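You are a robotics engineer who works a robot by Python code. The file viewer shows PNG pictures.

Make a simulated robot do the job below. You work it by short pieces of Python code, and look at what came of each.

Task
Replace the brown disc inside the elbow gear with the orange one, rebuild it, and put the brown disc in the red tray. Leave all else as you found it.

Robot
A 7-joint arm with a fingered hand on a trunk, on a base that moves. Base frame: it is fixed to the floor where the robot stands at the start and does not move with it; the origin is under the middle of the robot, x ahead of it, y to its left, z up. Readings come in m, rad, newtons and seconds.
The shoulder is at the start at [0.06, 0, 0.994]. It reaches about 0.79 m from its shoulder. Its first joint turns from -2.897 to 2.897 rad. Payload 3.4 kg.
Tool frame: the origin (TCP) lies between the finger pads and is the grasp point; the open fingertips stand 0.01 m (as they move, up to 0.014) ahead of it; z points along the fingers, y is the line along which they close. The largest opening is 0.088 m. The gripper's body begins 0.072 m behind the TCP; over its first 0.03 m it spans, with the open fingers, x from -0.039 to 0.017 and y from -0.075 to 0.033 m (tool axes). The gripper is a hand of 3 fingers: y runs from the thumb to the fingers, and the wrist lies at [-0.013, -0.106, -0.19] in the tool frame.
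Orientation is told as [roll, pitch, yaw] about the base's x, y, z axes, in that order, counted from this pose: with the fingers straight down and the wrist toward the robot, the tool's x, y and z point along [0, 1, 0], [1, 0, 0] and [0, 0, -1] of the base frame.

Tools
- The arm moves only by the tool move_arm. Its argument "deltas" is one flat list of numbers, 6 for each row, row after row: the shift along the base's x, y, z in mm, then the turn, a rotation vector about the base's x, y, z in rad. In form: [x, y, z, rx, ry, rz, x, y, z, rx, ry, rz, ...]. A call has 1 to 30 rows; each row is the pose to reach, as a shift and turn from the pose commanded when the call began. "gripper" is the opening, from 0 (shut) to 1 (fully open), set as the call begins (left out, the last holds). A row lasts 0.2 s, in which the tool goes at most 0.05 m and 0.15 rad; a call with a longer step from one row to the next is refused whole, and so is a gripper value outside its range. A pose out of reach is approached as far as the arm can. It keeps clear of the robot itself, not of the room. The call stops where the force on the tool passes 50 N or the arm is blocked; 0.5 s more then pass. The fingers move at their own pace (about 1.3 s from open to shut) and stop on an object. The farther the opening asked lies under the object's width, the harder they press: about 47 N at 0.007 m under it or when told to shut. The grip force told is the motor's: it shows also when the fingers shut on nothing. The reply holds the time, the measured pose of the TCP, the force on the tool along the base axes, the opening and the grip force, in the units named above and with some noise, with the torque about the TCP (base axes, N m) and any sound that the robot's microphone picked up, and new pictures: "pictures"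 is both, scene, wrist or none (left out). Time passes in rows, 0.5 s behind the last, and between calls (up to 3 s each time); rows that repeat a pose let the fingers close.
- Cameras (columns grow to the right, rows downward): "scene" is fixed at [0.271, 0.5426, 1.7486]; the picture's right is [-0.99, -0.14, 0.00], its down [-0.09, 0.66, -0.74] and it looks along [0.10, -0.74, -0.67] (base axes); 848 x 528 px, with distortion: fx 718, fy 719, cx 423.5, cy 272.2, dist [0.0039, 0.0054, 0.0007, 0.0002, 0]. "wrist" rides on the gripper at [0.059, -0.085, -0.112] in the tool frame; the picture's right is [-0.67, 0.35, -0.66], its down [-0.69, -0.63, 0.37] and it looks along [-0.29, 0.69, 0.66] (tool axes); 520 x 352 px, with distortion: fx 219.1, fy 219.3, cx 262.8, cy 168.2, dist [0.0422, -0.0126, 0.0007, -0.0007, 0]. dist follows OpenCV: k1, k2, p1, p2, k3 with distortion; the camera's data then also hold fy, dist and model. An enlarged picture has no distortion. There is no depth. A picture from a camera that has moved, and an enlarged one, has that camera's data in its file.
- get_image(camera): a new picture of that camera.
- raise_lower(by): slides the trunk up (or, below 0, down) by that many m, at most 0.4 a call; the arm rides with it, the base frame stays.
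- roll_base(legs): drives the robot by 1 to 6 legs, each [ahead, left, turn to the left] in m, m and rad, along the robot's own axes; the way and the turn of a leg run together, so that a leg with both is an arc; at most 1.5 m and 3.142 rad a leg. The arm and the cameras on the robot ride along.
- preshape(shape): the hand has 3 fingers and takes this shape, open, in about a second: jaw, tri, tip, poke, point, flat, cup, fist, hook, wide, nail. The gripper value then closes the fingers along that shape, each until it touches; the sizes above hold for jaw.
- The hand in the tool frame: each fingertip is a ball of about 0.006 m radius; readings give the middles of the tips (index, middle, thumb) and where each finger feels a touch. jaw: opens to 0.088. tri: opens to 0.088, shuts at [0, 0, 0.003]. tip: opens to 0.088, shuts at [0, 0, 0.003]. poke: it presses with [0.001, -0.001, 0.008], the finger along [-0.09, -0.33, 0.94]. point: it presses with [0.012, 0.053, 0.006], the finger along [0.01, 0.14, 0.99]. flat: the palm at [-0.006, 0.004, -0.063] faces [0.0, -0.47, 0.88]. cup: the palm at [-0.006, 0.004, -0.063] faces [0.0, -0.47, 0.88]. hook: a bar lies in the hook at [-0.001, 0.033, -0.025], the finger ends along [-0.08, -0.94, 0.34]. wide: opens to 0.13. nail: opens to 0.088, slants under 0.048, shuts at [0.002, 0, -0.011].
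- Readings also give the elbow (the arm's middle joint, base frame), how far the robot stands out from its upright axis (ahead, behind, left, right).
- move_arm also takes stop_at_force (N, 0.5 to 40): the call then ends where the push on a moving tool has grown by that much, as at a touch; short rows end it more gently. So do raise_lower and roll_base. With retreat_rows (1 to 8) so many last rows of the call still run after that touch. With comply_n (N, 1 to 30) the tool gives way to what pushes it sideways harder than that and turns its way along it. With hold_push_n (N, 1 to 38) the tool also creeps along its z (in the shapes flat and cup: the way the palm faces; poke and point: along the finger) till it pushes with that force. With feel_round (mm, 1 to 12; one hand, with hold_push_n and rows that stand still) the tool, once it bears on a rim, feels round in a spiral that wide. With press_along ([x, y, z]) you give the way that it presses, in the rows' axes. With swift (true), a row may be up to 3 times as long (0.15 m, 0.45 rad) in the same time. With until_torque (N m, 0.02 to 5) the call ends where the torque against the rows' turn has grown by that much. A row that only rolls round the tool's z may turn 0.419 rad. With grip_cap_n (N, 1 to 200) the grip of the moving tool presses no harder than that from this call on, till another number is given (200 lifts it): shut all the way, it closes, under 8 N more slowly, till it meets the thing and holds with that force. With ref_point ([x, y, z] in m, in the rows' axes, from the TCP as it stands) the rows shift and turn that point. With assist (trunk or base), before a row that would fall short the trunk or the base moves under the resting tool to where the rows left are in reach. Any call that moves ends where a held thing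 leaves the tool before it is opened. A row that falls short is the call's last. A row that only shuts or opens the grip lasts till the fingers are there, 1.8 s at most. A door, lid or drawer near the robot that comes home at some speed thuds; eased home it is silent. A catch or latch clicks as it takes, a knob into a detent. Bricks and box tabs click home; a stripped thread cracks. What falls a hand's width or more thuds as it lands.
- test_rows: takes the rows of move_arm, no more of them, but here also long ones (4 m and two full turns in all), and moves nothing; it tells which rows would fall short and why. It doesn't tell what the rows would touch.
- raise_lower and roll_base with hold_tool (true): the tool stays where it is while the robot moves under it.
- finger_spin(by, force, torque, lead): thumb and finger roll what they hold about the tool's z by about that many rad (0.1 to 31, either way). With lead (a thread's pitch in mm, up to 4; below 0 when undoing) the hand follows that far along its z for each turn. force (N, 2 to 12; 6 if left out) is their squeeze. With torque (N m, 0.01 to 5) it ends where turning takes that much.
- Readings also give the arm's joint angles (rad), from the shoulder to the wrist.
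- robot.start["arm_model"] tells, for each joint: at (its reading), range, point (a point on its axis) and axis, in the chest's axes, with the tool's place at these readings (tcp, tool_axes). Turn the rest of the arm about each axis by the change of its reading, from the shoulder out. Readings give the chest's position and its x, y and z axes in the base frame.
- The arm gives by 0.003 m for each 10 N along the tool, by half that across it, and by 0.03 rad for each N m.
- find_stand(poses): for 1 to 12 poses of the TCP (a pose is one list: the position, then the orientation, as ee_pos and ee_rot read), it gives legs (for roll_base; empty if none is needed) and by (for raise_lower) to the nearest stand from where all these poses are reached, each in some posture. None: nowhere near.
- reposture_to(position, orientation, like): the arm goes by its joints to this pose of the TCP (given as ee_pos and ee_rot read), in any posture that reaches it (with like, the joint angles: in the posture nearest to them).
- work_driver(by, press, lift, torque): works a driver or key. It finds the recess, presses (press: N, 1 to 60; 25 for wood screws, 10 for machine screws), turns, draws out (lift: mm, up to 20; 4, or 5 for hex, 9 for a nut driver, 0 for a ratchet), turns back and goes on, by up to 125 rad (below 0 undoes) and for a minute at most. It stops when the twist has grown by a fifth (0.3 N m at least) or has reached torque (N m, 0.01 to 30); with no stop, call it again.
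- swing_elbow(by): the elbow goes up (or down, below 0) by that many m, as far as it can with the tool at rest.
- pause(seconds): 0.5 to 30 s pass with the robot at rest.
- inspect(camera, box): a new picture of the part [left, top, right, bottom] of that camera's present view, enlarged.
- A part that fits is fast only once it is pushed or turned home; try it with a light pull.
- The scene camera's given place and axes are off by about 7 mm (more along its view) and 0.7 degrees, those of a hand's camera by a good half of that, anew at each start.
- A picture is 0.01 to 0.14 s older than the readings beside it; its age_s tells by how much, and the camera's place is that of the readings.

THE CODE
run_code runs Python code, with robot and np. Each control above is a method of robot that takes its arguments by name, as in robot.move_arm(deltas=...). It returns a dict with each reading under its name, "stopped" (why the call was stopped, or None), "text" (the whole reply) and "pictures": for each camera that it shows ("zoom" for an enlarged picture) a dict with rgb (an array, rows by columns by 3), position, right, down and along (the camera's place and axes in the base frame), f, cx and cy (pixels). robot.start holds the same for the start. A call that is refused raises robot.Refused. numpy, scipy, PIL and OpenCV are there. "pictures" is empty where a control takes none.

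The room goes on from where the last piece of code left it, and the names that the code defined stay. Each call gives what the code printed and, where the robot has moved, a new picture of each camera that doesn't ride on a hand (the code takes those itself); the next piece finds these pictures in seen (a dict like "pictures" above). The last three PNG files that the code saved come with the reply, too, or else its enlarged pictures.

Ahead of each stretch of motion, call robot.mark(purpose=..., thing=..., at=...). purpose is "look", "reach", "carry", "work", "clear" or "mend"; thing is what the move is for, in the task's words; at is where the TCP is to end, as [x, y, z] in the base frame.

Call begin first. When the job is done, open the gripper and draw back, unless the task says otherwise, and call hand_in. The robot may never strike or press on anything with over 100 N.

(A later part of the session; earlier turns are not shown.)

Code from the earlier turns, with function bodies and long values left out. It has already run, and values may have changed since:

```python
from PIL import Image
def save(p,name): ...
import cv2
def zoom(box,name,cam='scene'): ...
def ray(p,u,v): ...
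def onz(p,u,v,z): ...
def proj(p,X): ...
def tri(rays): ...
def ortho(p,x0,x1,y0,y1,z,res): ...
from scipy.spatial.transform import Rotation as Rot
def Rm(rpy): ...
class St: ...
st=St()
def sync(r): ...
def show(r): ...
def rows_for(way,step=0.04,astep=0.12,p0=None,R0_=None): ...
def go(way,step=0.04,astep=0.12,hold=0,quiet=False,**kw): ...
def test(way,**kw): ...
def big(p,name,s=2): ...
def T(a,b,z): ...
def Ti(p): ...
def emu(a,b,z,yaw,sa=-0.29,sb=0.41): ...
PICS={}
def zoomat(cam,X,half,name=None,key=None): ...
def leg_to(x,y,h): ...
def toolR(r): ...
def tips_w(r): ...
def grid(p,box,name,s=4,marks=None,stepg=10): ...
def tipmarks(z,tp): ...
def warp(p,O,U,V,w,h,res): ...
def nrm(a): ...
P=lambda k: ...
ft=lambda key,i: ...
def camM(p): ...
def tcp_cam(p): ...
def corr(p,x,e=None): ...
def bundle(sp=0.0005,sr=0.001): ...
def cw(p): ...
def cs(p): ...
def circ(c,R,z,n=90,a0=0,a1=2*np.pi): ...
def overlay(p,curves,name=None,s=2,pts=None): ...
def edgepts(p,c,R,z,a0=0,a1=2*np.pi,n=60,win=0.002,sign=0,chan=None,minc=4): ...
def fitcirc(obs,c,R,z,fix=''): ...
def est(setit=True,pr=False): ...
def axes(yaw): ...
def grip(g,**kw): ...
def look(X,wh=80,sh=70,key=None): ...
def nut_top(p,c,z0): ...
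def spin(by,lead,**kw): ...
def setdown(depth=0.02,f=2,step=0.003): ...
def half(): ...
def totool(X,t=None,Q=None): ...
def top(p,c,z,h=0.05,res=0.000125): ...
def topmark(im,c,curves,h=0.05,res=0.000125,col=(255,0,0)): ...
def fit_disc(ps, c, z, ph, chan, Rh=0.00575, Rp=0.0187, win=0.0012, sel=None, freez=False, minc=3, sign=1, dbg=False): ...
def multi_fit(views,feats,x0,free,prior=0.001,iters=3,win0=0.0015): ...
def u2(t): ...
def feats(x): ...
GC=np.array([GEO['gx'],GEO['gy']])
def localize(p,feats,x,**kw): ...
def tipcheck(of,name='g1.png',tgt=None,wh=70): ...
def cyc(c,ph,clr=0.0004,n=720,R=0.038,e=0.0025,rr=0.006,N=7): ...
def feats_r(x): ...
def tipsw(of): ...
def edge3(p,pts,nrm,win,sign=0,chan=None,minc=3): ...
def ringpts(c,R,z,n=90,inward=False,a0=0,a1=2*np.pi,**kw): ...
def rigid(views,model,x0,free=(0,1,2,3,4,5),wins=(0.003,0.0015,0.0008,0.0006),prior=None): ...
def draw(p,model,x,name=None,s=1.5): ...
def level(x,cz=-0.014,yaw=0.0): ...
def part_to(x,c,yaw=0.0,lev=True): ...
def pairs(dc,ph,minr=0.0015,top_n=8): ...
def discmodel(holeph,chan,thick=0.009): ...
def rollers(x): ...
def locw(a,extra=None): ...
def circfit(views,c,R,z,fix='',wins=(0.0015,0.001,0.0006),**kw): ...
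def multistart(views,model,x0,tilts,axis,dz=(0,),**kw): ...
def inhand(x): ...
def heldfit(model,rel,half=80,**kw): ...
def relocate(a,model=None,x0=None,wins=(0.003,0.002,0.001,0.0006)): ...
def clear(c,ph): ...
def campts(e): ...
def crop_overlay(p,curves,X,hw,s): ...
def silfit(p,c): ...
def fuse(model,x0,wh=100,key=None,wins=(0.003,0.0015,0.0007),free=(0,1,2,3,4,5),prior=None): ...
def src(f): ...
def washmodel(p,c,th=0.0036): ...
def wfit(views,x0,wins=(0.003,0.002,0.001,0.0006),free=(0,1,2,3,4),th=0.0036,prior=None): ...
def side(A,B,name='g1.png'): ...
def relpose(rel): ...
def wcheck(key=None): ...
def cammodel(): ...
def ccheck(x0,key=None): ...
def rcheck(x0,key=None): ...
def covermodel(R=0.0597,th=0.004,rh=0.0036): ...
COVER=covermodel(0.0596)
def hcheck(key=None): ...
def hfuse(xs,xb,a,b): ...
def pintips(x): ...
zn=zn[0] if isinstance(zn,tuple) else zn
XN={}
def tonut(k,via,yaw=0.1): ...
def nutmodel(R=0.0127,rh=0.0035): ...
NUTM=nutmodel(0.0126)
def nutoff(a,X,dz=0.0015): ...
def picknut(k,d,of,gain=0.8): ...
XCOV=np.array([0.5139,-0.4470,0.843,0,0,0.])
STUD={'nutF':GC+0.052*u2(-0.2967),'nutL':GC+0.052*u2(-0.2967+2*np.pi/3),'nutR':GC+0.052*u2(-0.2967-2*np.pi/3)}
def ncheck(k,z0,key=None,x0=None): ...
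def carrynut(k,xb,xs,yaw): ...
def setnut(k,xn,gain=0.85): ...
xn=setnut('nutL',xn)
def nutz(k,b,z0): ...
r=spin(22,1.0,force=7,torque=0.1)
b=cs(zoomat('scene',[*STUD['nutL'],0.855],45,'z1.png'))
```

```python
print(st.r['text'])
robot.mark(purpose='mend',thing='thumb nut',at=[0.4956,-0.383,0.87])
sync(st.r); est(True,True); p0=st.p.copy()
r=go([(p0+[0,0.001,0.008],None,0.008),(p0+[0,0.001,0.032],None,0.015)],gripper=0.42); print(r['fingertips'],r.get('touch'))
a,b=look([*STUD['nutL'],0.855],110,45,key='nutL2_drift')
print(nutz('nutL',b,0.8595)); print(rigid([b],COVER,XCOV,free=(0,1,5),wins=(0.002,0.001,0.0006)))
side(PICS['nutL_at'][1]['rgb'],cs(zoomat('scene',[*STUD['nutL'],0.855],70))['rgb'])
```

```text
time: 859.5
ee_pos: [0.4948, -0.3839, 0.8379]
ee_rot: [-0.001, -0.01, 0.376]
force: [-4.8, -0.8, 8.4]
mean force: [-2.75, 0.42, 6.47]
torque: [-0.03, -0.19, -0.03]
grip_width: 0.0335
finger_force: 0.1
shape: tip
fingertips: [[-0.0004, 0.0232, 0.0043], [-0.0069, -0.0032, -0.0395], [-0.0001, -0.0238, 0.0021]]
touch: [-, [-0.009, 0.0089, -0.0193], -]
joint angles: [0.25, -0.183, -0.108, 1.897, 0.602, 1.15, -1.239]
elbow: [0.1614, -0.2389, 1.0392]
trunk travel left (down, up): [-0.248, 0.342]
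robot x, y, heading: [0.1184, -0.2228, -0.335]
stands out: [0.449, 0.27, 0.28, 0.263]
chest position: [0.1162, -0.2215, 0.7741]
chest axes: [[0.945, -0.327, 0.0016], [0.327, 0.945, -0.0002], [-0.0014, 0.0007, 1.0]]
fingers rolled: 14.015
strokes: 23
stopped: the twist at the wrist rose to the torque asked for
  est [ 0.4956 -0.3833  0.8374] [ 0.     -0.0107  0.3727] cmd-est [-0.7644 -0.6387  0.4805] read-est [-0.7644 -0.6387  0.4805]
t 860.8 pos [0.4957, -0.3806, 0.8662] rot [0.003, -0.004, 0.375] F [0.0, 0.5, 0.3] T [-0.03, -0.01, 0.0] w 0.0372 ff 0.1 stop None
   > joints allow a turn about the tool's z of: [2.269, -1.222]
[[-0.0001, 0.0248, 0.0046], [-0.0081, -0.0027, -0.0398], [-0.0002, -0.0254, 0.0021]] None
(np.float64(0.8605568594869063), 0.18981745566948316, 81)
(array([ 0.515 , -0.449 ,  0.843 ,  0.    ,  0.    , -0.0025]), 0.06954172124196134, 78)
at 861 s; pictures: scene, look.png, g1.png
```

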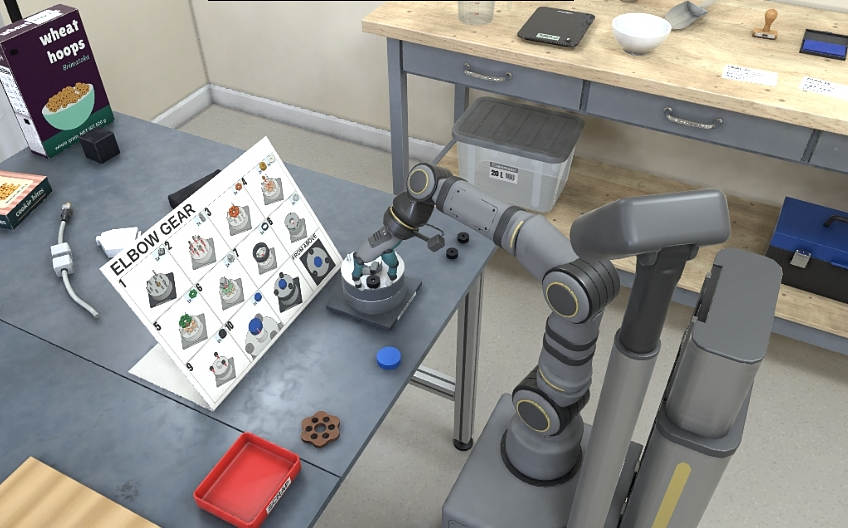

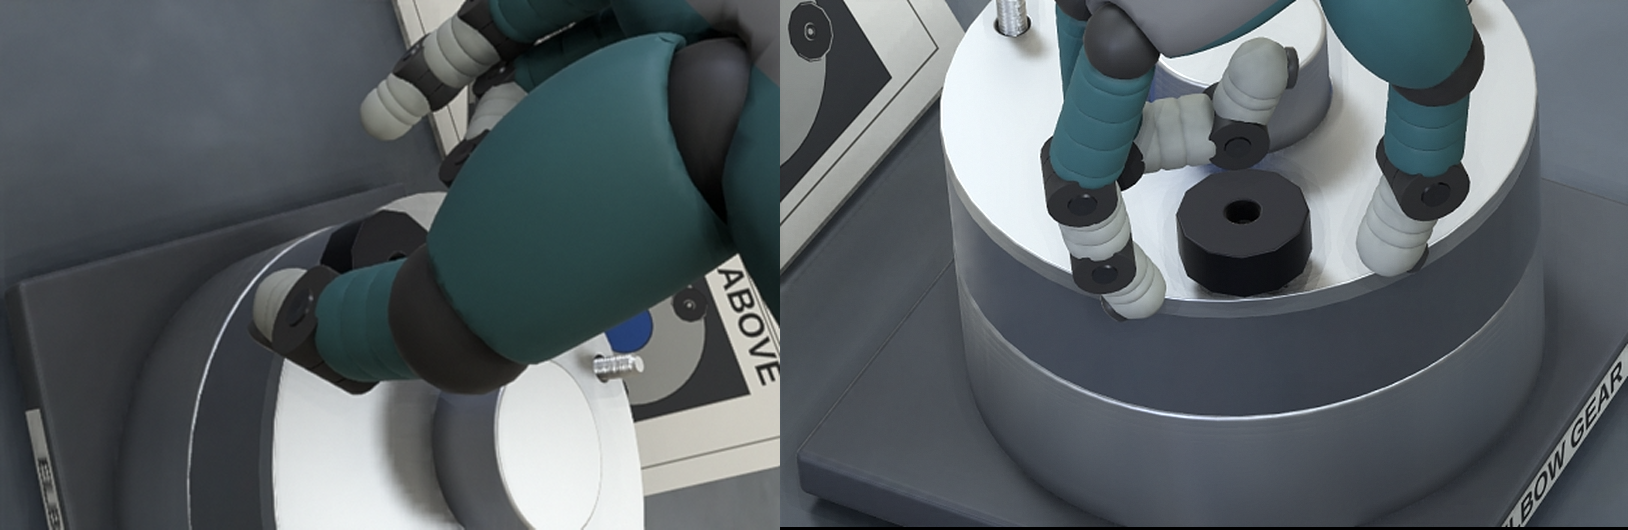

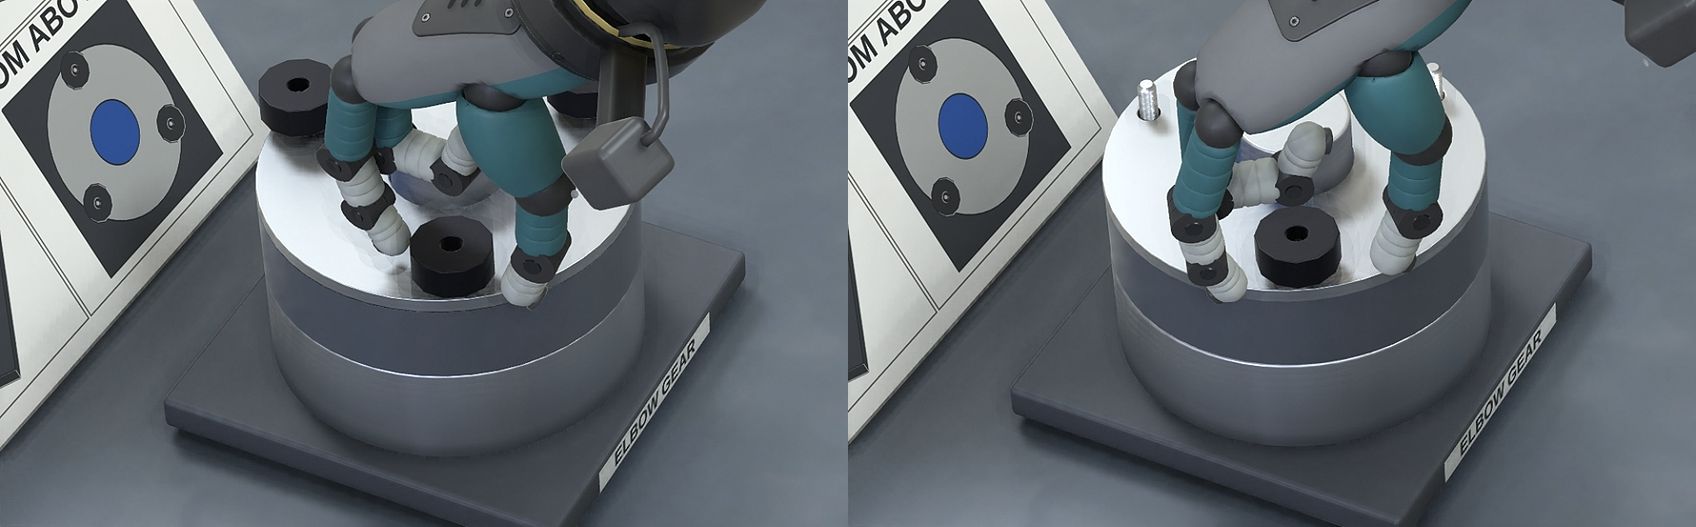

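```python
c=STUD['nutL']
b1=PICS['nutL2_on'][1]; b2=cs(zoomat('scene',[*(0.7*c+0.3*GC),0.852],45))
print(b1['cx'],b1['cy'],b2['cx'],b2['cy'])
g1=b1['rgb'].mean(2).astype(np.float32); g2=b2['rgb'].mean(2).astype(np.float32)
def shift(g1,g2,box,m=12):
    x0,y0,x1,y1=box; T=g1[y0:y1,x0:x1]; S=g2[max(y0-m,0):y1+m,max(x0-m,0):x1+m]
    R=cv2.matchTemplate(S,T,cv2.TM_CCOEFF_NORMED); _,mx,_,loc=cv2.minMaxLoc(R); return (loc[0]-(x0-max(x0-m,0)),loc[1]-(y0-max(y0-m,0))),round(mx,3)
print('studF',shift(g1,g2,(215,22,250,60)),'board',shift(g1,g2,(15,45,60,115)),'label',shift(g1,g2,(790,425,835,500)),'housing',shift(g1,g2,(200,400,330,470)))
Image.fromarray(np.dstack([g1,g2,g2]).astype(np.uint8)).resize((1696,1054)).save('g1.png')
```

```text
937.4 190.3 937.4 190.3
studF ((-2, -7), 0.929) board ((0, 0), 0.999) label ((-3, -6), 0.975) housing ((-5, -8), 0.983)
at 861 s; pictures: g1.png
```

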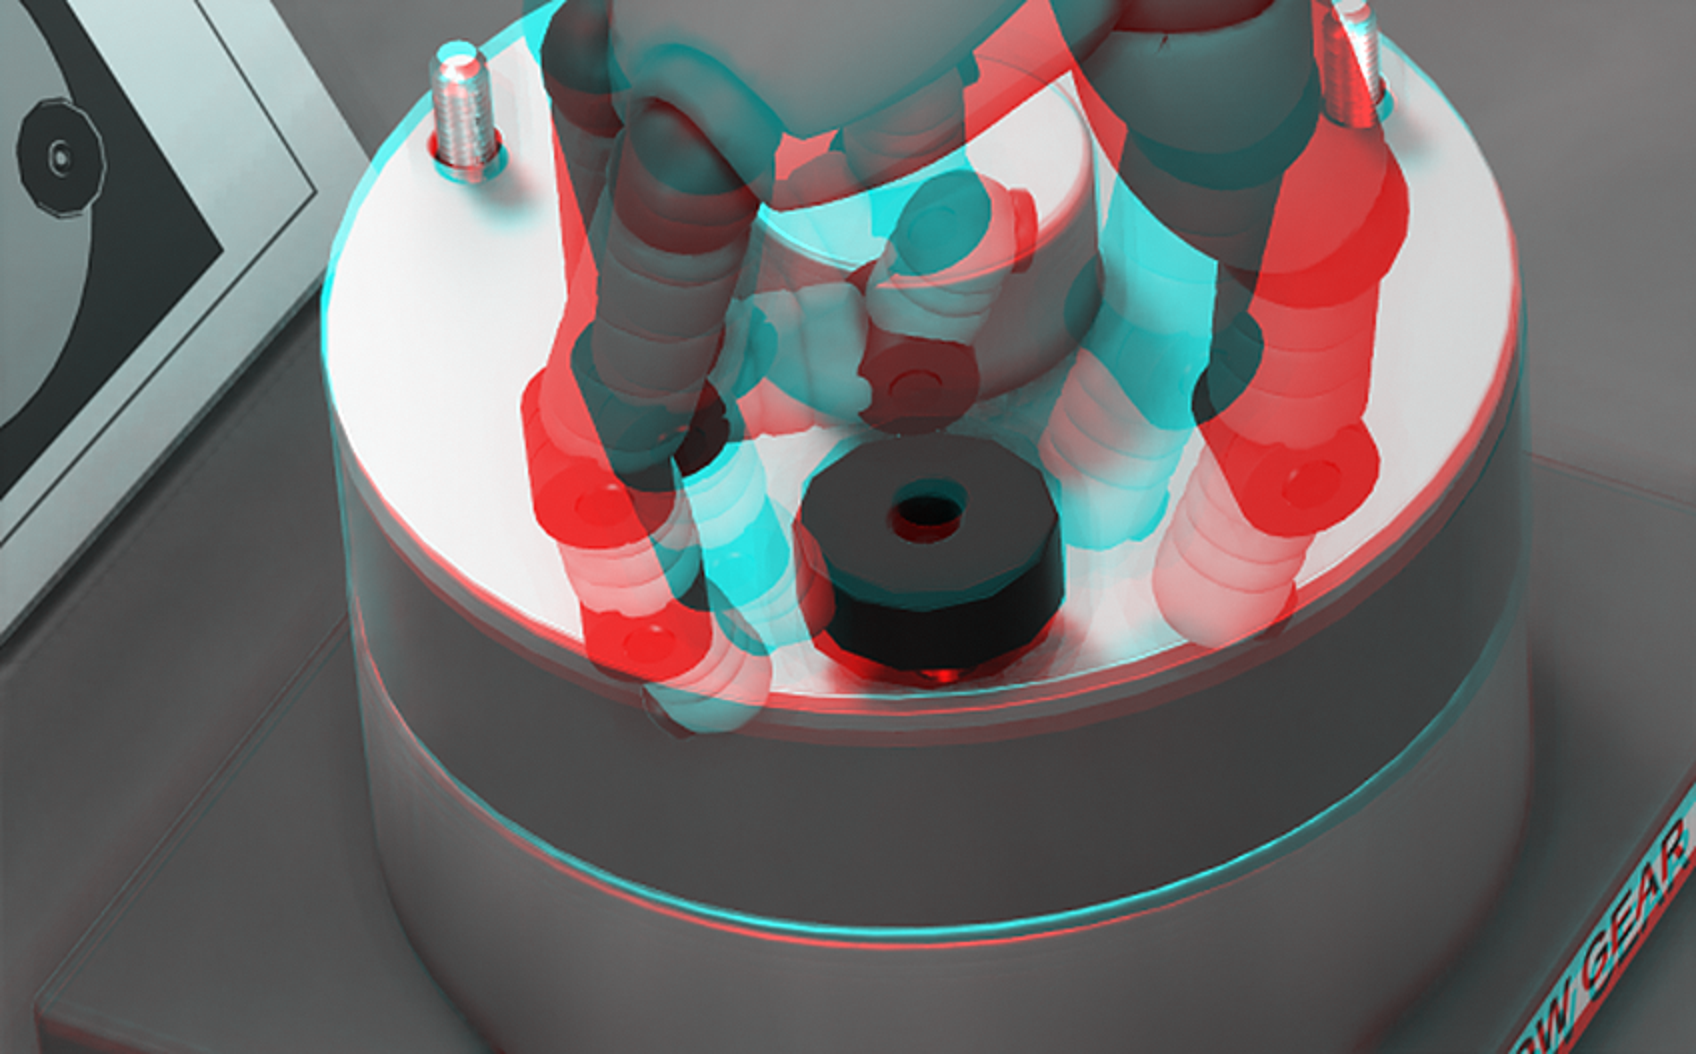

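```python
def subshift(g1,g2,box,m=14):
    x0,y0,x1,y1=box; T=g1[y0:y1,x0:x1]; ox,oy=max(x0-m,0),max(y0-m,0); S=g2[oy:y1+m,ox:x1+m]
    R=cv2.matchTemplate(S,T,cv2.TM_CCOEFF_NORMED); _,mx,_,(i,j)=cv2.minMaxLoc(R)
    f=lambda a,b,c:0.5*(a-c)/(a-2*b+c)
    return np.array([i+f(*R[j,i-1:i+2])-(x0-ox),j+f(*R[j-1:j+2,i])-(y0-oy)])
def wsh(b,box,z):
    s=subshift(g1,g2,box); u,v=(box[0]+box[2])/2,(box[1]+box[3])/2
    P0=onz(b,u,v,z); return P0,(onz(b,u+s[0],v+s[1],z)-P0)[:2]
o=[wsh(b2,(215,22,250,60),0.851),wsh(b2,(790,425,835,500),0.767),wsh(b2,(14,470,60,512),0.771)]
for P0,dv in o: print(P0,dv*1000)
A=np.array([r_ for P0,dv in o for r_ in ([1,0,-(P0[1]-GC[1])],[0,1,P0[0]-GC[0]])]); y=np.concatenate([dv for P0,dv in o]); sol=np.linalg.lstsq(A,y,rcond=None)[0]; print(sol)
GC0=GC.copy(); GC=GC0+sol[:2]; PH=-0.2967+sol[2]
STUD={'nutF':GC+0.052*u2(PH),'nutL':GC+0.052*u2(PH+2*np.pi/3),'nutR':GC+0.052*u2(PH-2*np.pi/3)}; print(GC,STUD)
XCOV,res,n=rigid([b2],COVER,np.r_[GC,0.843,0,0,0],free=(0,1,5),wins=(0.002,0.001,0.0006)); print(XCOV,res,n)
print(nutz('nutL',b2,0.8595))
aq,dx,res,n=relocate(a,COVER,XCOV,wins=(0.003,0.002,0.001,0.0006)); print(dx*1000,res,n)
x,res,n=rigid([aq,b2],NUTM,np.r_[STUD['nutL'],0.859,0,0,0],free=(0,1,2),wins=(0.002,0.001,0.0007)); print(x,res,n,(x[:2]-STUD['nutL'])*1000)
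```

```text
[ 0.5641 -0.4649  0.851 ] [ 0.8141 -2.1607]
[ 0.444  -0.4444  0.767 ] [ 0.8692 -1.6095]
[ 0.5996 -0.4114  0.771 ] [ 1.2499 -1.6419]
[ 0.001  -0.0018 -0.002 ]
[ 0.5154 -0.4494] {'nutF': array([ 0.5651, -0.4647]), 'nutL': array([ 0.5038, -0.3987]), 'nutR': array([ 0.4773, -0.4847])}
[ 0.515  -0.449   0.843   0.      0.     -0.0016] 0.0786531379969313 95
(np.float64(0.858816959400522), 0.09770629088301508, 88)
[ 1.1457  1.4405 -0.7054] 0.07132029755792246 45
[ 0.5035 -0.3987  0.8589  0.      0.      0.    ] 0.09890458866745888 117 [-0.2645 -0.014 ]
at 861 s; pictures: none, as the robot has not moved
```

```python
def centre_on(k,dx):
    tp=tipsw(dx); m=(tp[0]+tp[2])/2; return np.r_[STUD[k],0.8588-0.0045]-m
robot.mark(purpose='reach',thing='thumb nut',at=[*STUD['nutL'],0.857])
dv=centre_on('nutL',dx); print(dv*1000)
p0=st.p.copy()
r=go([(p0+[dv[0]*0.93,dv[1]*0.93,-0.001],[0,0,0.6],0.01),(p0+[dv[0]*0.93,dv[1]*0.93,dv[2]],None,0.006)]); print(r.get('touch'))
a,b=look([*(0.7*STUD['nutL']+0.3*GC),0.852],130,45)
aq,dx,res,n=relocate(a,COVER,XCOV,wins=(0.003,0.002,0.001,0.0006)); print(dx*1000,res,n)
print(centre_on('nutL',dx)*1000); tp=tipcheck(dx)
```

```text
[  6.8254 -19.0193  -7.3111]
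t 862.0 pos [0.5027, -0.4, 0.8587] rot [0.006, 0.007, 0.603] F [0.1, 0.5, -0.2] T [-0.03, 0.01, 0.05] w 0.0372 ff 0.1 stop None
   > joints allow a turn about the tool's z of: [2.967, -1.047]
None
[ 1.2826  1.7653 -0.3186] 0.06376370645036489 64
[ 0.0398  0.1305 -0.8171]
at 862 s; pictures: scene, look.png, g1.png
```

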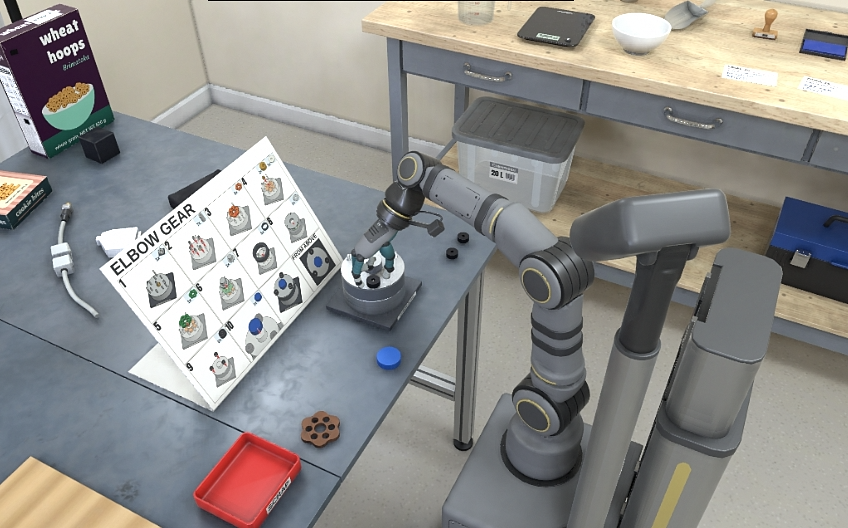

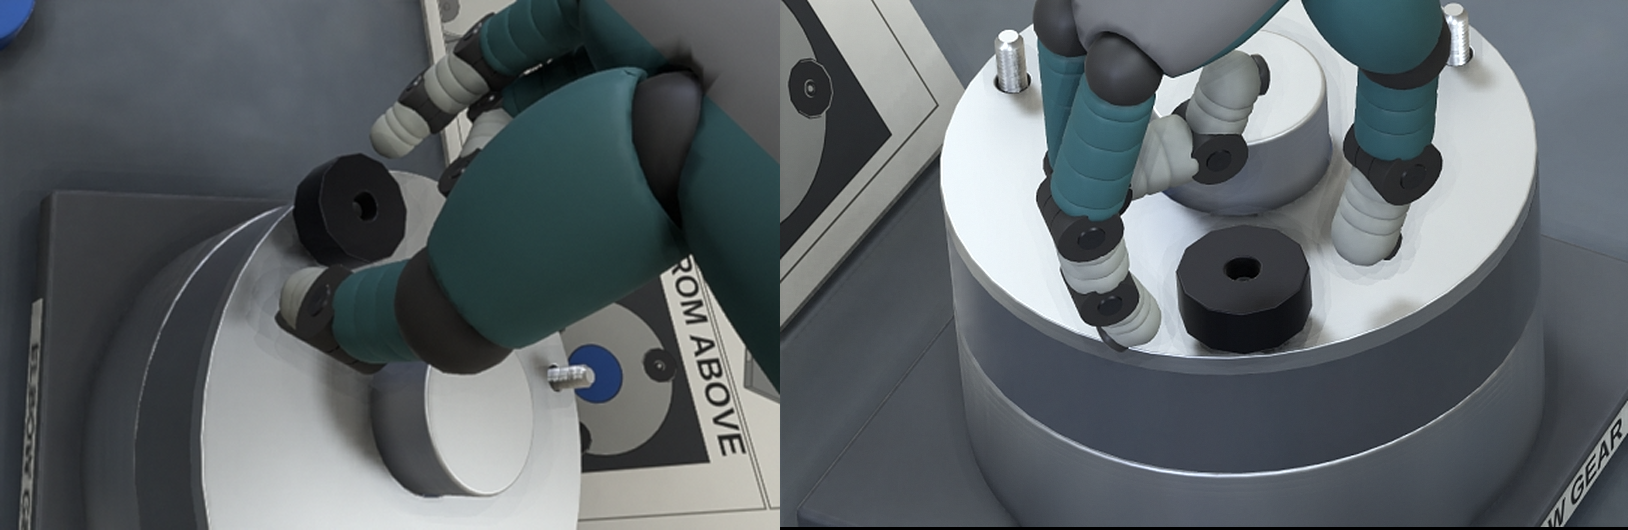

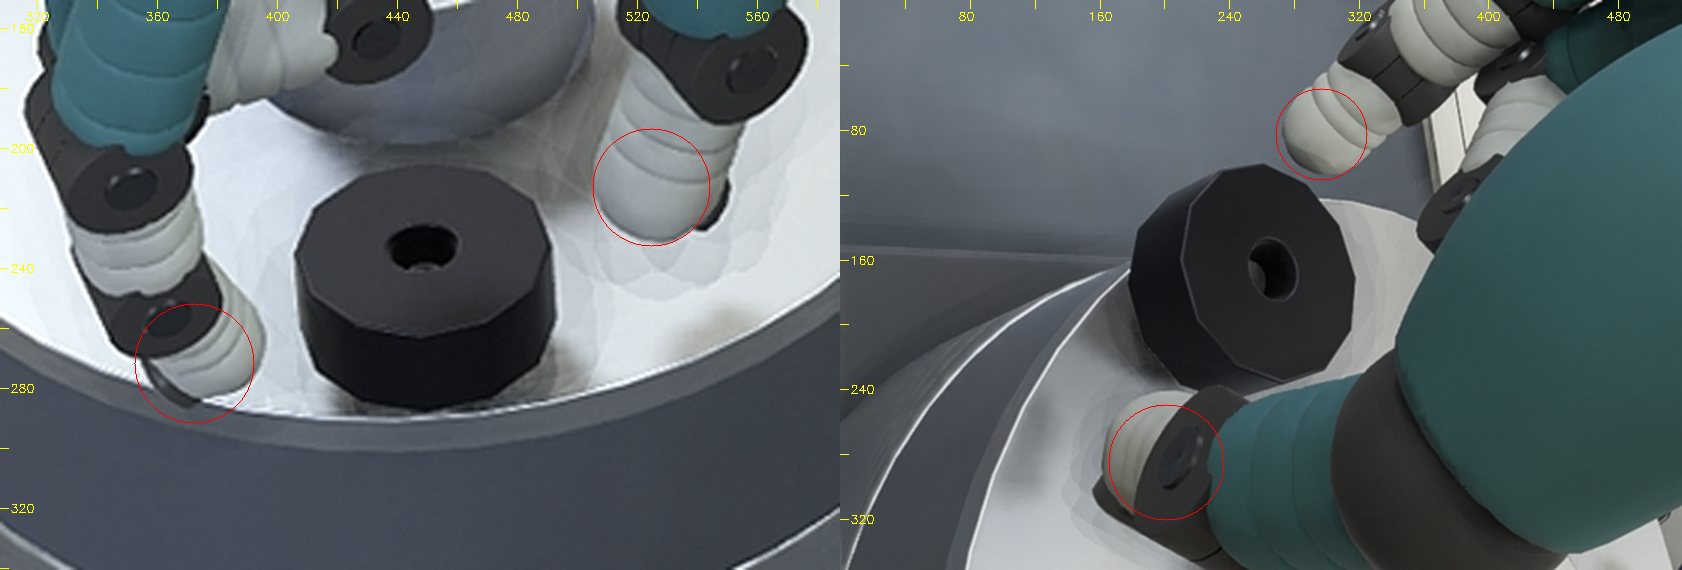

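```python
def nutphase(k,b,z):
    c=STUD[k]; best=[]
    o,d=ray(b,*proj(b,np.r_[c,z])[0]); az=np.arctan2(d[1],d[0])
    t=np.r_[np.linspace(az-0.9,az+0.9,60),np.linspace(az+np.pi-0.9,az+np.pi+0.9,60)]; N=np.stack([np.cos(t),np.sin(t),0*t],1); P=np.r_[c,z]+0.0126*N
    ok1,uv1=edge3(b,P[:60],N[:60],0.001,sign=1,minc=2); ok2,uv2=edge3(b,P[60:],N[60:],0.001,sign=-1,minc=1)
    ok=np.r_[ok1,ok2]; Q=np.array([onz(b,*q,z) for q in np.r_[uv1,uv2][ok]])[:,:2]-c; r=np.linalg.norm(Q,axis=1); th=np.arctan2(Q[:,1],Q[:,0]); far=(np.arange(120)<60)[ok]
    A=np.stack([far,~far,np.cos(th),np.sin(th),np.cos(12*th),np.sin(12*th)],1).astype(float); s=np.linalg.lstsq(A,r,rcond=None)[0]
    return np.arctan2(s[5],s[4])/12, np.hypot(s[4],s[5])*1000
def snug(k,tq=0.18,ang=1.4,cap=16):
    robot.mark(purpose='work',thing='thumb nut',at=[*STUD[k],0.857])
    b=cs(zoomat('scene',[*STUD[k],0.855],30)); print('before',nutz(k,b,0.859),nutphase(k,b,0.8588))
    r=go([(st.p,None)],gripper=0.0,grip_cap_n=cap,hold=1); print(r['fingertips'])
    y0=st.R.as_euler('xyz')[2]
    r=go([(st.p-[0,0,ang/6.28*0.001],Rot.from_rotvec([0,0,-ang])*st.R)],astep=0.06,until_torque=tq); print(r['fingertips'],'turned',y0-r['ee_rot'][2])
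    b=cs(zoomat('scene',[*STUD[k],0.855],30,'z1.png')); print('after',nutz(k,b,0.859),nutphase(k,b,0.8588))
    return r
r=snug('nutL')
```

```text
before (np.float64(0.8587739077961037), 0.11827271083919566, 91) (np.float64(0.19453121685526487), np.float64(0.1849128311258465))
t 863.6 pos [0.5032, -0.3998, 0.8585] rot [0.006, 0.006, 0.6] F [0.9, 0.9, 0.2] T [-0.01, -0.03, -0.07] w 0.0213 ff 16.2 stop None
   > mean force: [0.65, 0.62, 0.15]
   > touch: [[0.0036, 0.0123, 0.0039], -, [0.0003, -0.0119, 0.0019]]
   > joints allow a turn about the tool's z of: [2.967, -1.047]
[[0.0046, 0.015, 0.0041], [-0.0068, -0.0028, -0.0437], [0.0013, -0.0163, 0.0018]]
t 866.6 pos [0.503, -0.399, 0.8592] rot [0.005, 0.005, 0.318] F [1.8, -1.1, 0.7] T [0.01, -0.01, 0.1] w 0.0177 ff 16.0 stop stopped in row 6: the torque grew by the amount asked; the commanded pose is now the measured one
   > touch: [[0.0001, 0.0128, 0.0032], -, [0.0022, -0.0133, 0.0016]]
   > joints allow a turn about the tool's z of: [2.618, -1.222]
   > stopped in row 6: the torque grew by the amount asked; the commanded pose is now the measured one
[[-0.0001, 0.0144, 0.0027], [-0.0067, -0.0019, -0.0497], [0.0016, -0.0157, 0.0024]] turned 0.282
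after (np.float64(0.858570989065298), 0.11313073437593801, 86) (np.float64(0.04053262380949897), np.float64(0.15693933851344485))
at 867 s; pictures: scene, z1.png
```

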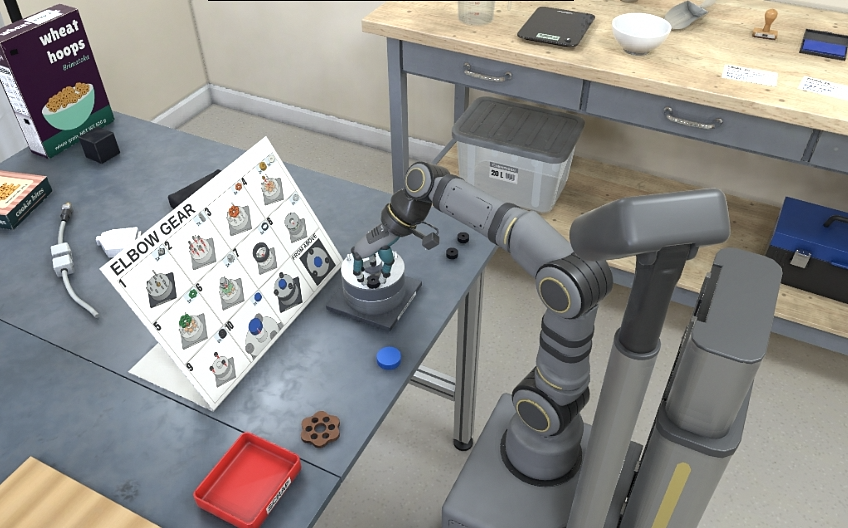

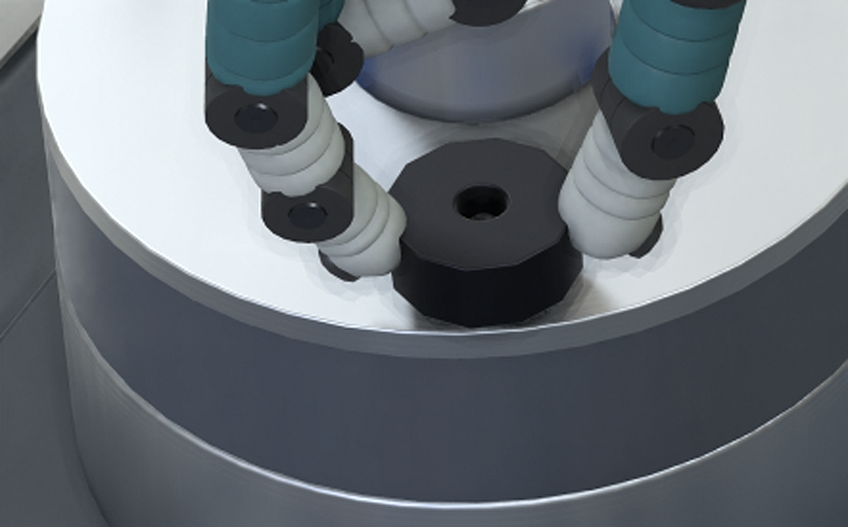

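```python
y0=st.r['ee_rot'][2]
r=go([(st.p,Rot.from_rotvec([0,0,-0.7])*st.R)],astep=0.05,until_torque=0.11); print(r['fingertips'],'turned',y0-r['ee_rot'][2])
b=cs(zoomat('scene',[*STUD['nutL'],0.855],30,'z1.png')); print('after',nutz('nutL',b,0.859),nutphase('nutL',b,0.8588))
b2=cs(zoomat('scene',[*(0.7*c+0.3*GC0),0.852],45)); g2=b2['rgb'].mean(2).astype(np.float32)
print([wsh(b2,bx,z)[1]*1000 for bx,z in (((215,22,250,60),0.851),((790,425,835,500),0.767))])
```

```text
!! off [ 0.0022  0.0061 -0.0002]
t 871.5 pos [0.5052, -0.3929, 0.859] rot [0.012, 0.003, -0.379] F [7.0, 12.7, 0.0] T [-0.01, -0.07, 0.15] w 0.0169 ff 16.4 stop None
   > touch: [[0.0003, 0.0117, 0.0028], -, [0.0001, -0.0085, 0.0017]]
   > joints allow a turn about the tool's z of: [1.92, -1.92]
[[0.0008, 0.0129, 0.0026], [-0.0067, -0.0019, -0.0497], [0.0015, -0.0132, 0.0011]] turned 0.6970000000000001
after (np.float64(0.858606626210544), 0.13955997584493007, 70) (np.float64(0.06759861008656848), np.float64(0.15536339415580885))
[array([ 0.75  , -2.2077]), array([ 0.8563, -1.6002])]
at 871 s; pictures: scene, z1.png
```

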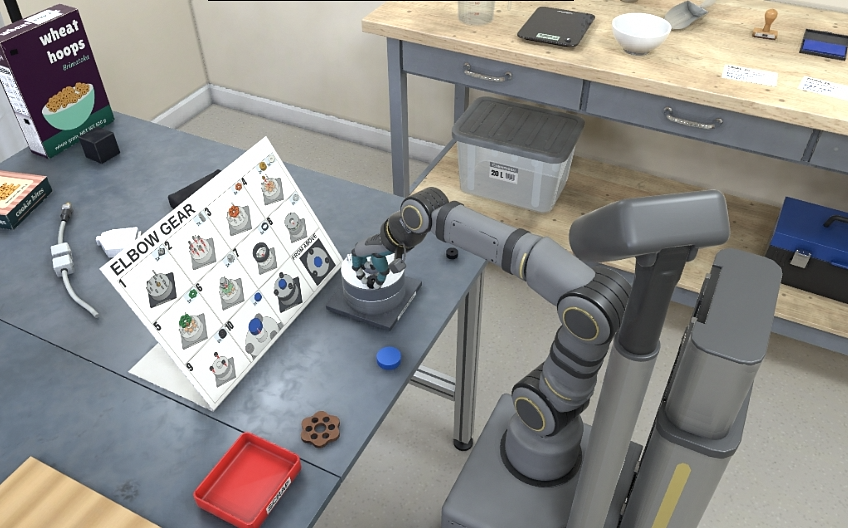

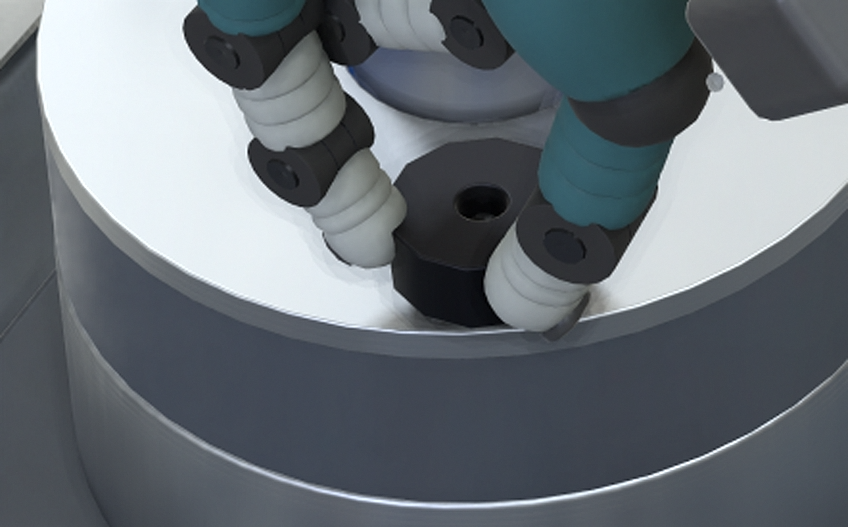

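```python
robot.mark(purpose='clear',thing='thumb nut',at=[*STUD['nutL'],0.885])
p0=st.p.copy()
r=go([(p0,None)],gripper=0.42); print(r['fingertips'],r.get('touch'))
r=go([(p0+[0,0,0.014],None,0.014),(p0+[-0.004,-0.004,0.03],[0,0,-0.33],0.018)],quiet=True)
def tonut(k,via,yaw=0.1):
    X=XN[k]
    robot.mark(purpose='reach',thing='thumb nut',at=[X[0],X[1],0.774])
    r=go(via+[([X[0]+0.005,X[1]+0.006,0.83],[0,0,yaw],0.035),([X[0]-0.001,X[1]-0.001,0.795],None,0.02)],gripper=0.42,grip_cap_n=7)
    t,Q=est(False,True)
    a,b=look([*X[:2],0.78],70,40,key=k+'2_pre')
    of=nutoff(a,X); print('of',of*1000)
    tp=tipcheck(of,'g1.png'); d=(tp[0]+tp[2])/2-X[:3]; print('tips-nut',d*1000)
    return d,of
for k in ('nutF','nutR'): XN[k]=rigid([zn],NUTM,XN[k],free=(0,1),wins=(0.002,0.001,0.0007))[0]
d,of=tonut('nutF',[([0.425,-0.525,0.885],[0,0,-0.05],0.04)])
b=cs(zoomat('scene',[*STUD['nutL'],0.855],30,'z1.png')); print('nutL',nutz('nutL',b,0.859),nutphase('nutL',b,0.8588))
```

```text
!! off [ 0.0037  0.0079 -0.0005]
t 873.9 pos [0.5067, -0.3911, 0.8587] rot [0.014, 0.002, -0.373] F [0.5, 0.0, 0.0] T [-0.01, 0.01, -0.02] w 0.0383 ff 0.1 stop None
   > mean force: [2.01, 2.6, 0.1]
   > joints allow a turn about the tool's z of: [1.92, -2.094]
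[[-0.0004, 0.0253, 0.0031], [-0.007, -0.0026, -0.0399], [0.0003, -0.0257, 0.0033]] None
t 877.2 pos [0.3778, -0.5937, 0.7953] rot [0.004, 0.0, 0.099] F [-0.2, -0.8, -0.5] T [-0.03, -0.02, 0.02] w 0.0377 ff 0.1 stop None
   > joints allow a turn about the tool's z of: [3.491, -1.047]
  est [ 0.3788 -0.5915  0.7962] [ 0.0045 -0.0002  0.0992] cmd-est [-1.1667 -1.6996 -1.1556] read-est [-1.001  -2.2119 -0.8556]
of [ 0.2081 -0.0775 -1.5   ]
tips-nut [ 0.18    0.5669 15.4554]
nutL (np.float64(0.858801559504562), 0.12283889767594758, 91) (np.float64(0.05998730354771392), np.float64(0.15723259785071328))
at 877 s; pictures: scene, look.png, g1.png, z1.png
```

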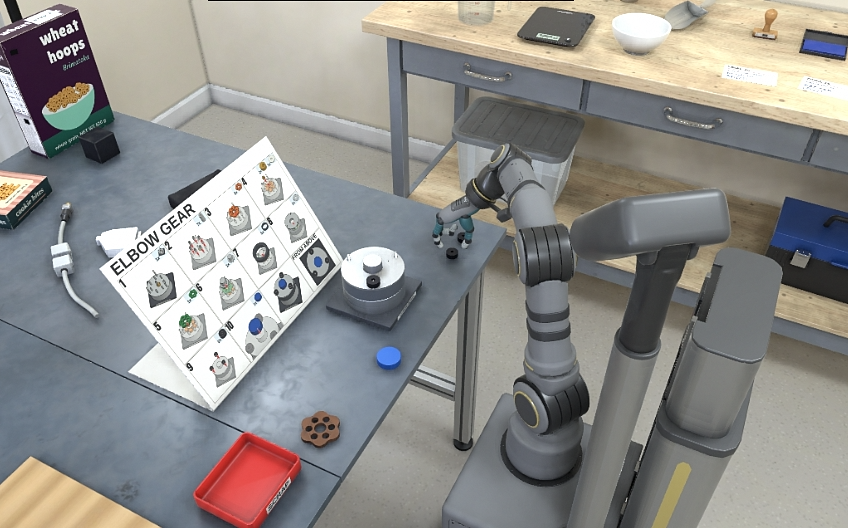

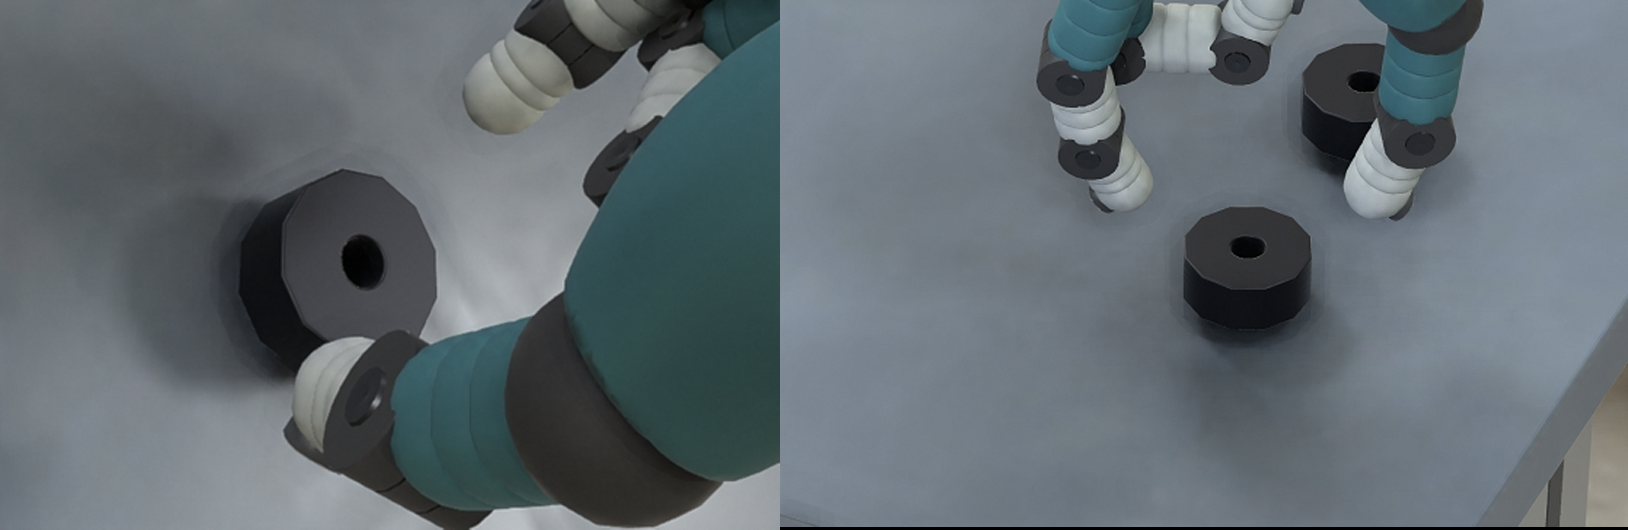

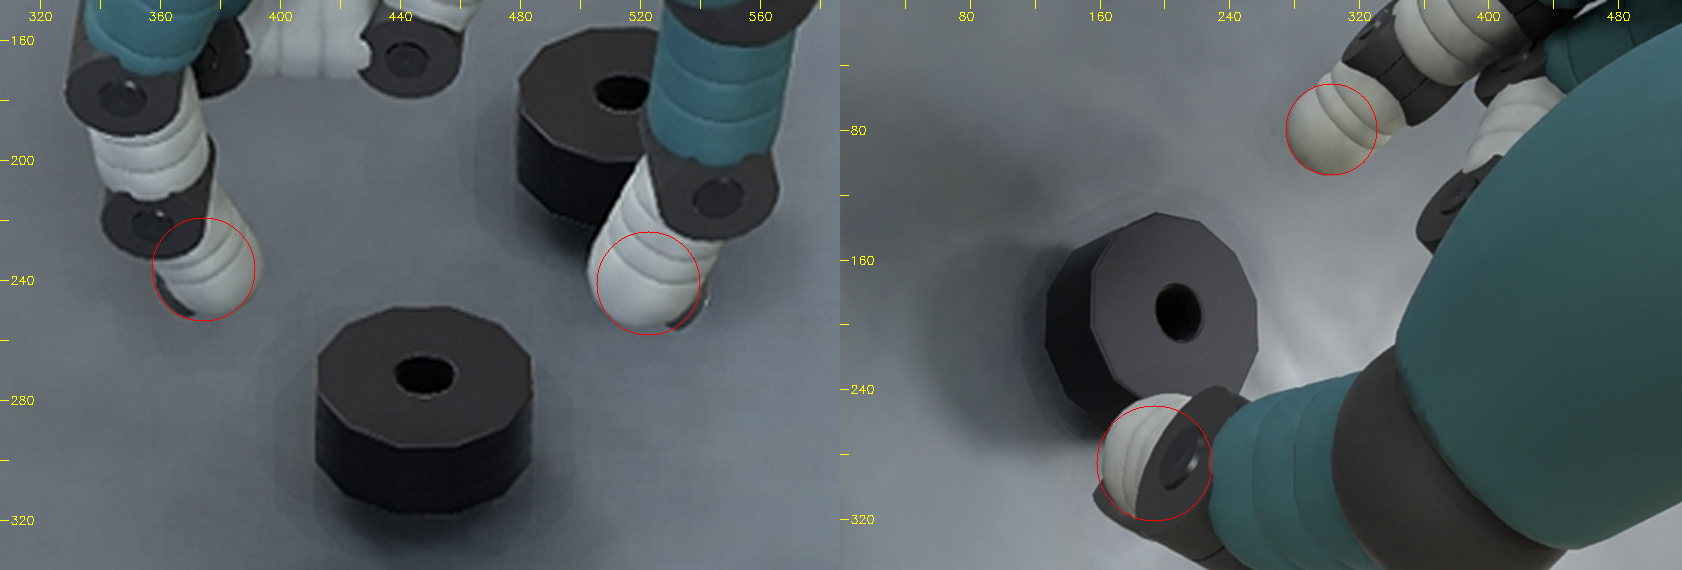

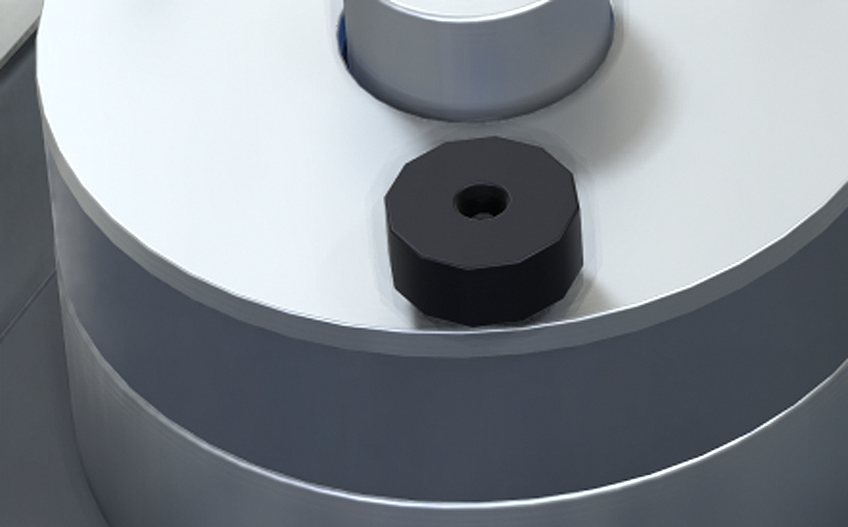

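```python
xb_,xs=picknut('nutF',d,of)
```

```text
tips-nut [-1.1745  0.3538 -5.5602] None
t 879.8 pos [0.3784, -0.5918, 0.7757] rot [0.003, -0.001, 0.099] F [0.2, 0.7, 0.1] T [-0.01, 0.02, 0.02] w 0.023 ff 6.8 stop None
   > mean force: [-0.04, 0.01, 0.18]
   > touch: [[0.0005, 0.0133, 0.0034], -, [0.0, -0.0123, 0.0021]]
   > joints allow a turn about the tool's z of: [3.665, -1.222]
[[0.0007, 0.0174, 0.0027], [-0.007, -0.003, -0.0447], [-0.0001, -0.0165, 0.0021]]
t 880.9 pos [0.3785, -0.5895, 0.8094] rot [0.002, -0.001, 0.099] F [0.7, -0.5, 0.5] T [-0.02, 0.01, 0.0] w 0.0214 ff 6.8 stop None
   > touch: [[0.0001, 0.0124, 0.003], -, [-0.0002, -0.0123, 0.0026]]
   > joints allow a turn about the tool's z of: [3.316, -1.047]
  est [ 0.3794 -0.5883  0.8097] [ 0.0028 -0.0022  0.0967] cmd-est [ 1.0764 -2.3566  0.0211] read-est [-0.9139 -1.2153 -0.3235]
scene [ 0.3838 -0.5902  0.811  -0.2312 -0.0734  0.    ] 0.1335445871502028 17
Traceback (most recent call last):
  File "code177", line 1, in <module>
    xb_,xs=picknut('nutF',d,of)
           ~~~~~~~^^^^^^^^^^^^^
  File "code165", line 12, in picknut
    xs,res,n=rigid([a],NUTM,xb-np.r_[of,0,0,0],free=(0,1,2,3,4),wins=(0.003,0.002,0.001,0.0007)); print('wrist',xs,res,n)
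             ~~~~~^^^^^^^^^^^^^^^^^^^^^^^^^^^^^^^^^^^^^^^^^^^^^^^^^^^^^^^^^^^^^^^^^^^^^^^^^^^^^^
  File "code62", line 38, in rigid
    sol=least_squares(f,x[free],loss='cauchy',f_scale=0.15,x_scale=np.array([1e-3]*3+[0.02]*3)[free]); x[free]=sol.x
  File "code62", line 34, in f
    xx=x.copy(); xx[free]=y; R=Rx(xx); Pw=dat[:,:3]@R.T+xx[:3]; Tw=dat[:,3:6]@R.T
                                          ~~~^^^^^^
IndexError: too many indices for array: array is 1-dimensional, but 2 were indexed
at 882 s; pictures: scene, look.png
```

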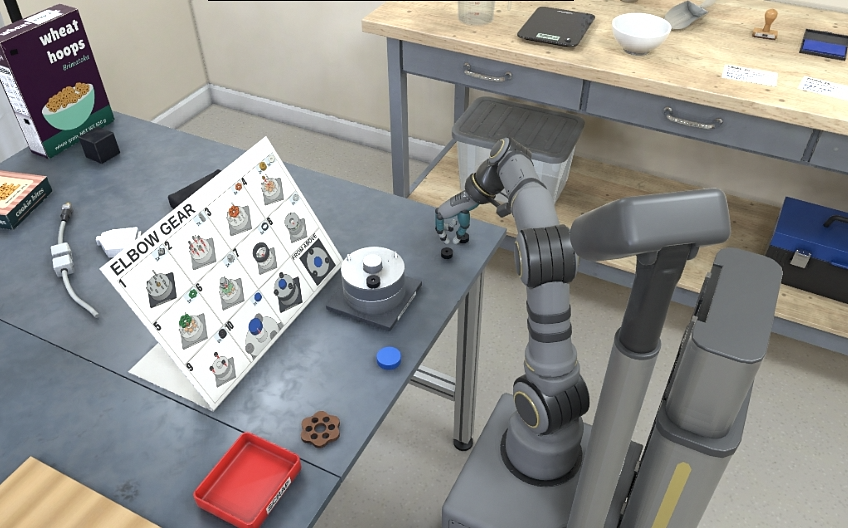

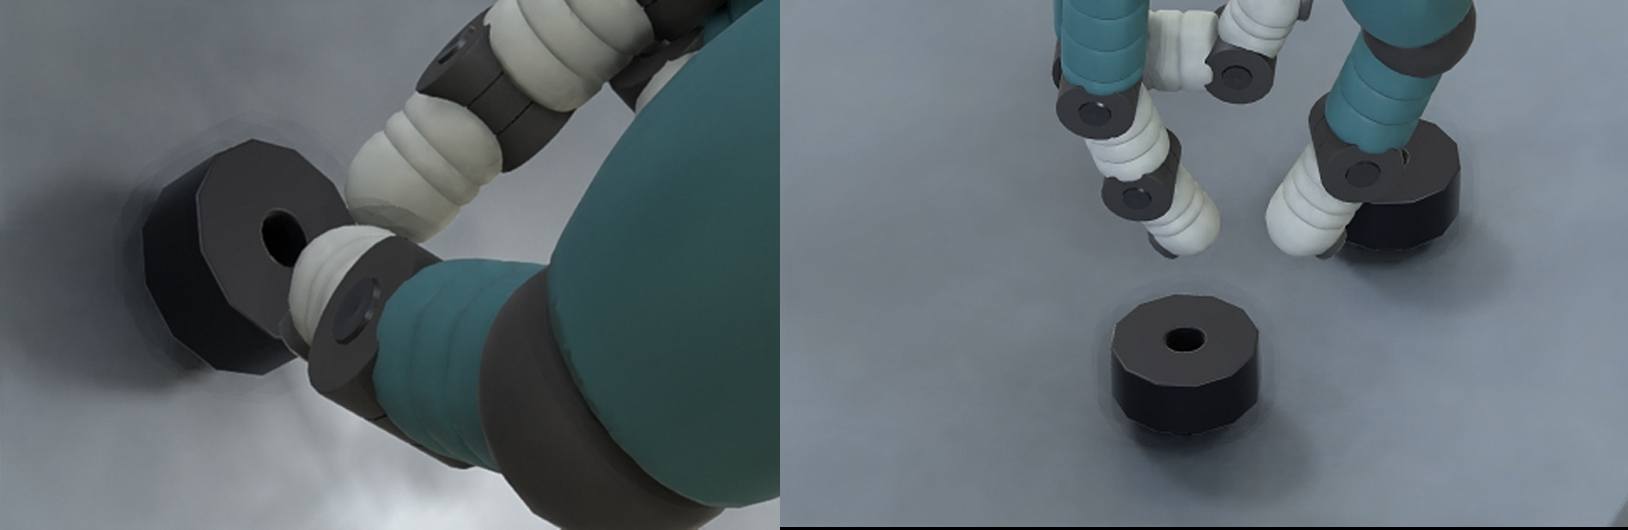

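```python
a,b,_=PICS['nutF2_up']
P=onz(b,1184-780,340,0.776); print(P)
x,res,n=rigid([b],NUTM,np.r_[P,0,0,0],free=(0,1),wins=(0.003,0.002,0.001,0.0007)); print(x,res,n); XN['nutF']=x
xx,res,n=rigid([a,b],NUTM,x,free=(0,1,2,3,4),wins=(0.003,0.002,0.001,0.0007)); print(xx,res,n)
z=cs(zoomat('scene',x[:3]-[0,0,0.006],24)); I=z['rgb'].astype(float); Image.fromarray((255*(I/255)**0.55).astype(np.uint8)).save('g1.png')
rr=robot.get_image(camera='scene'); print(rr['text'][:500])
```

```text
[ 0.3906 -0.5925  0.776 ]
[ 0.3908 -0.593   0.776   0.      0.      0.    ] 0.13842007479236695 76
[ 0.3907 -0.5941  0.7748  0.0261  0.0515  0.    ] 0.10841993268895234 99
taken
at 882 s; pictures: g1.png
```

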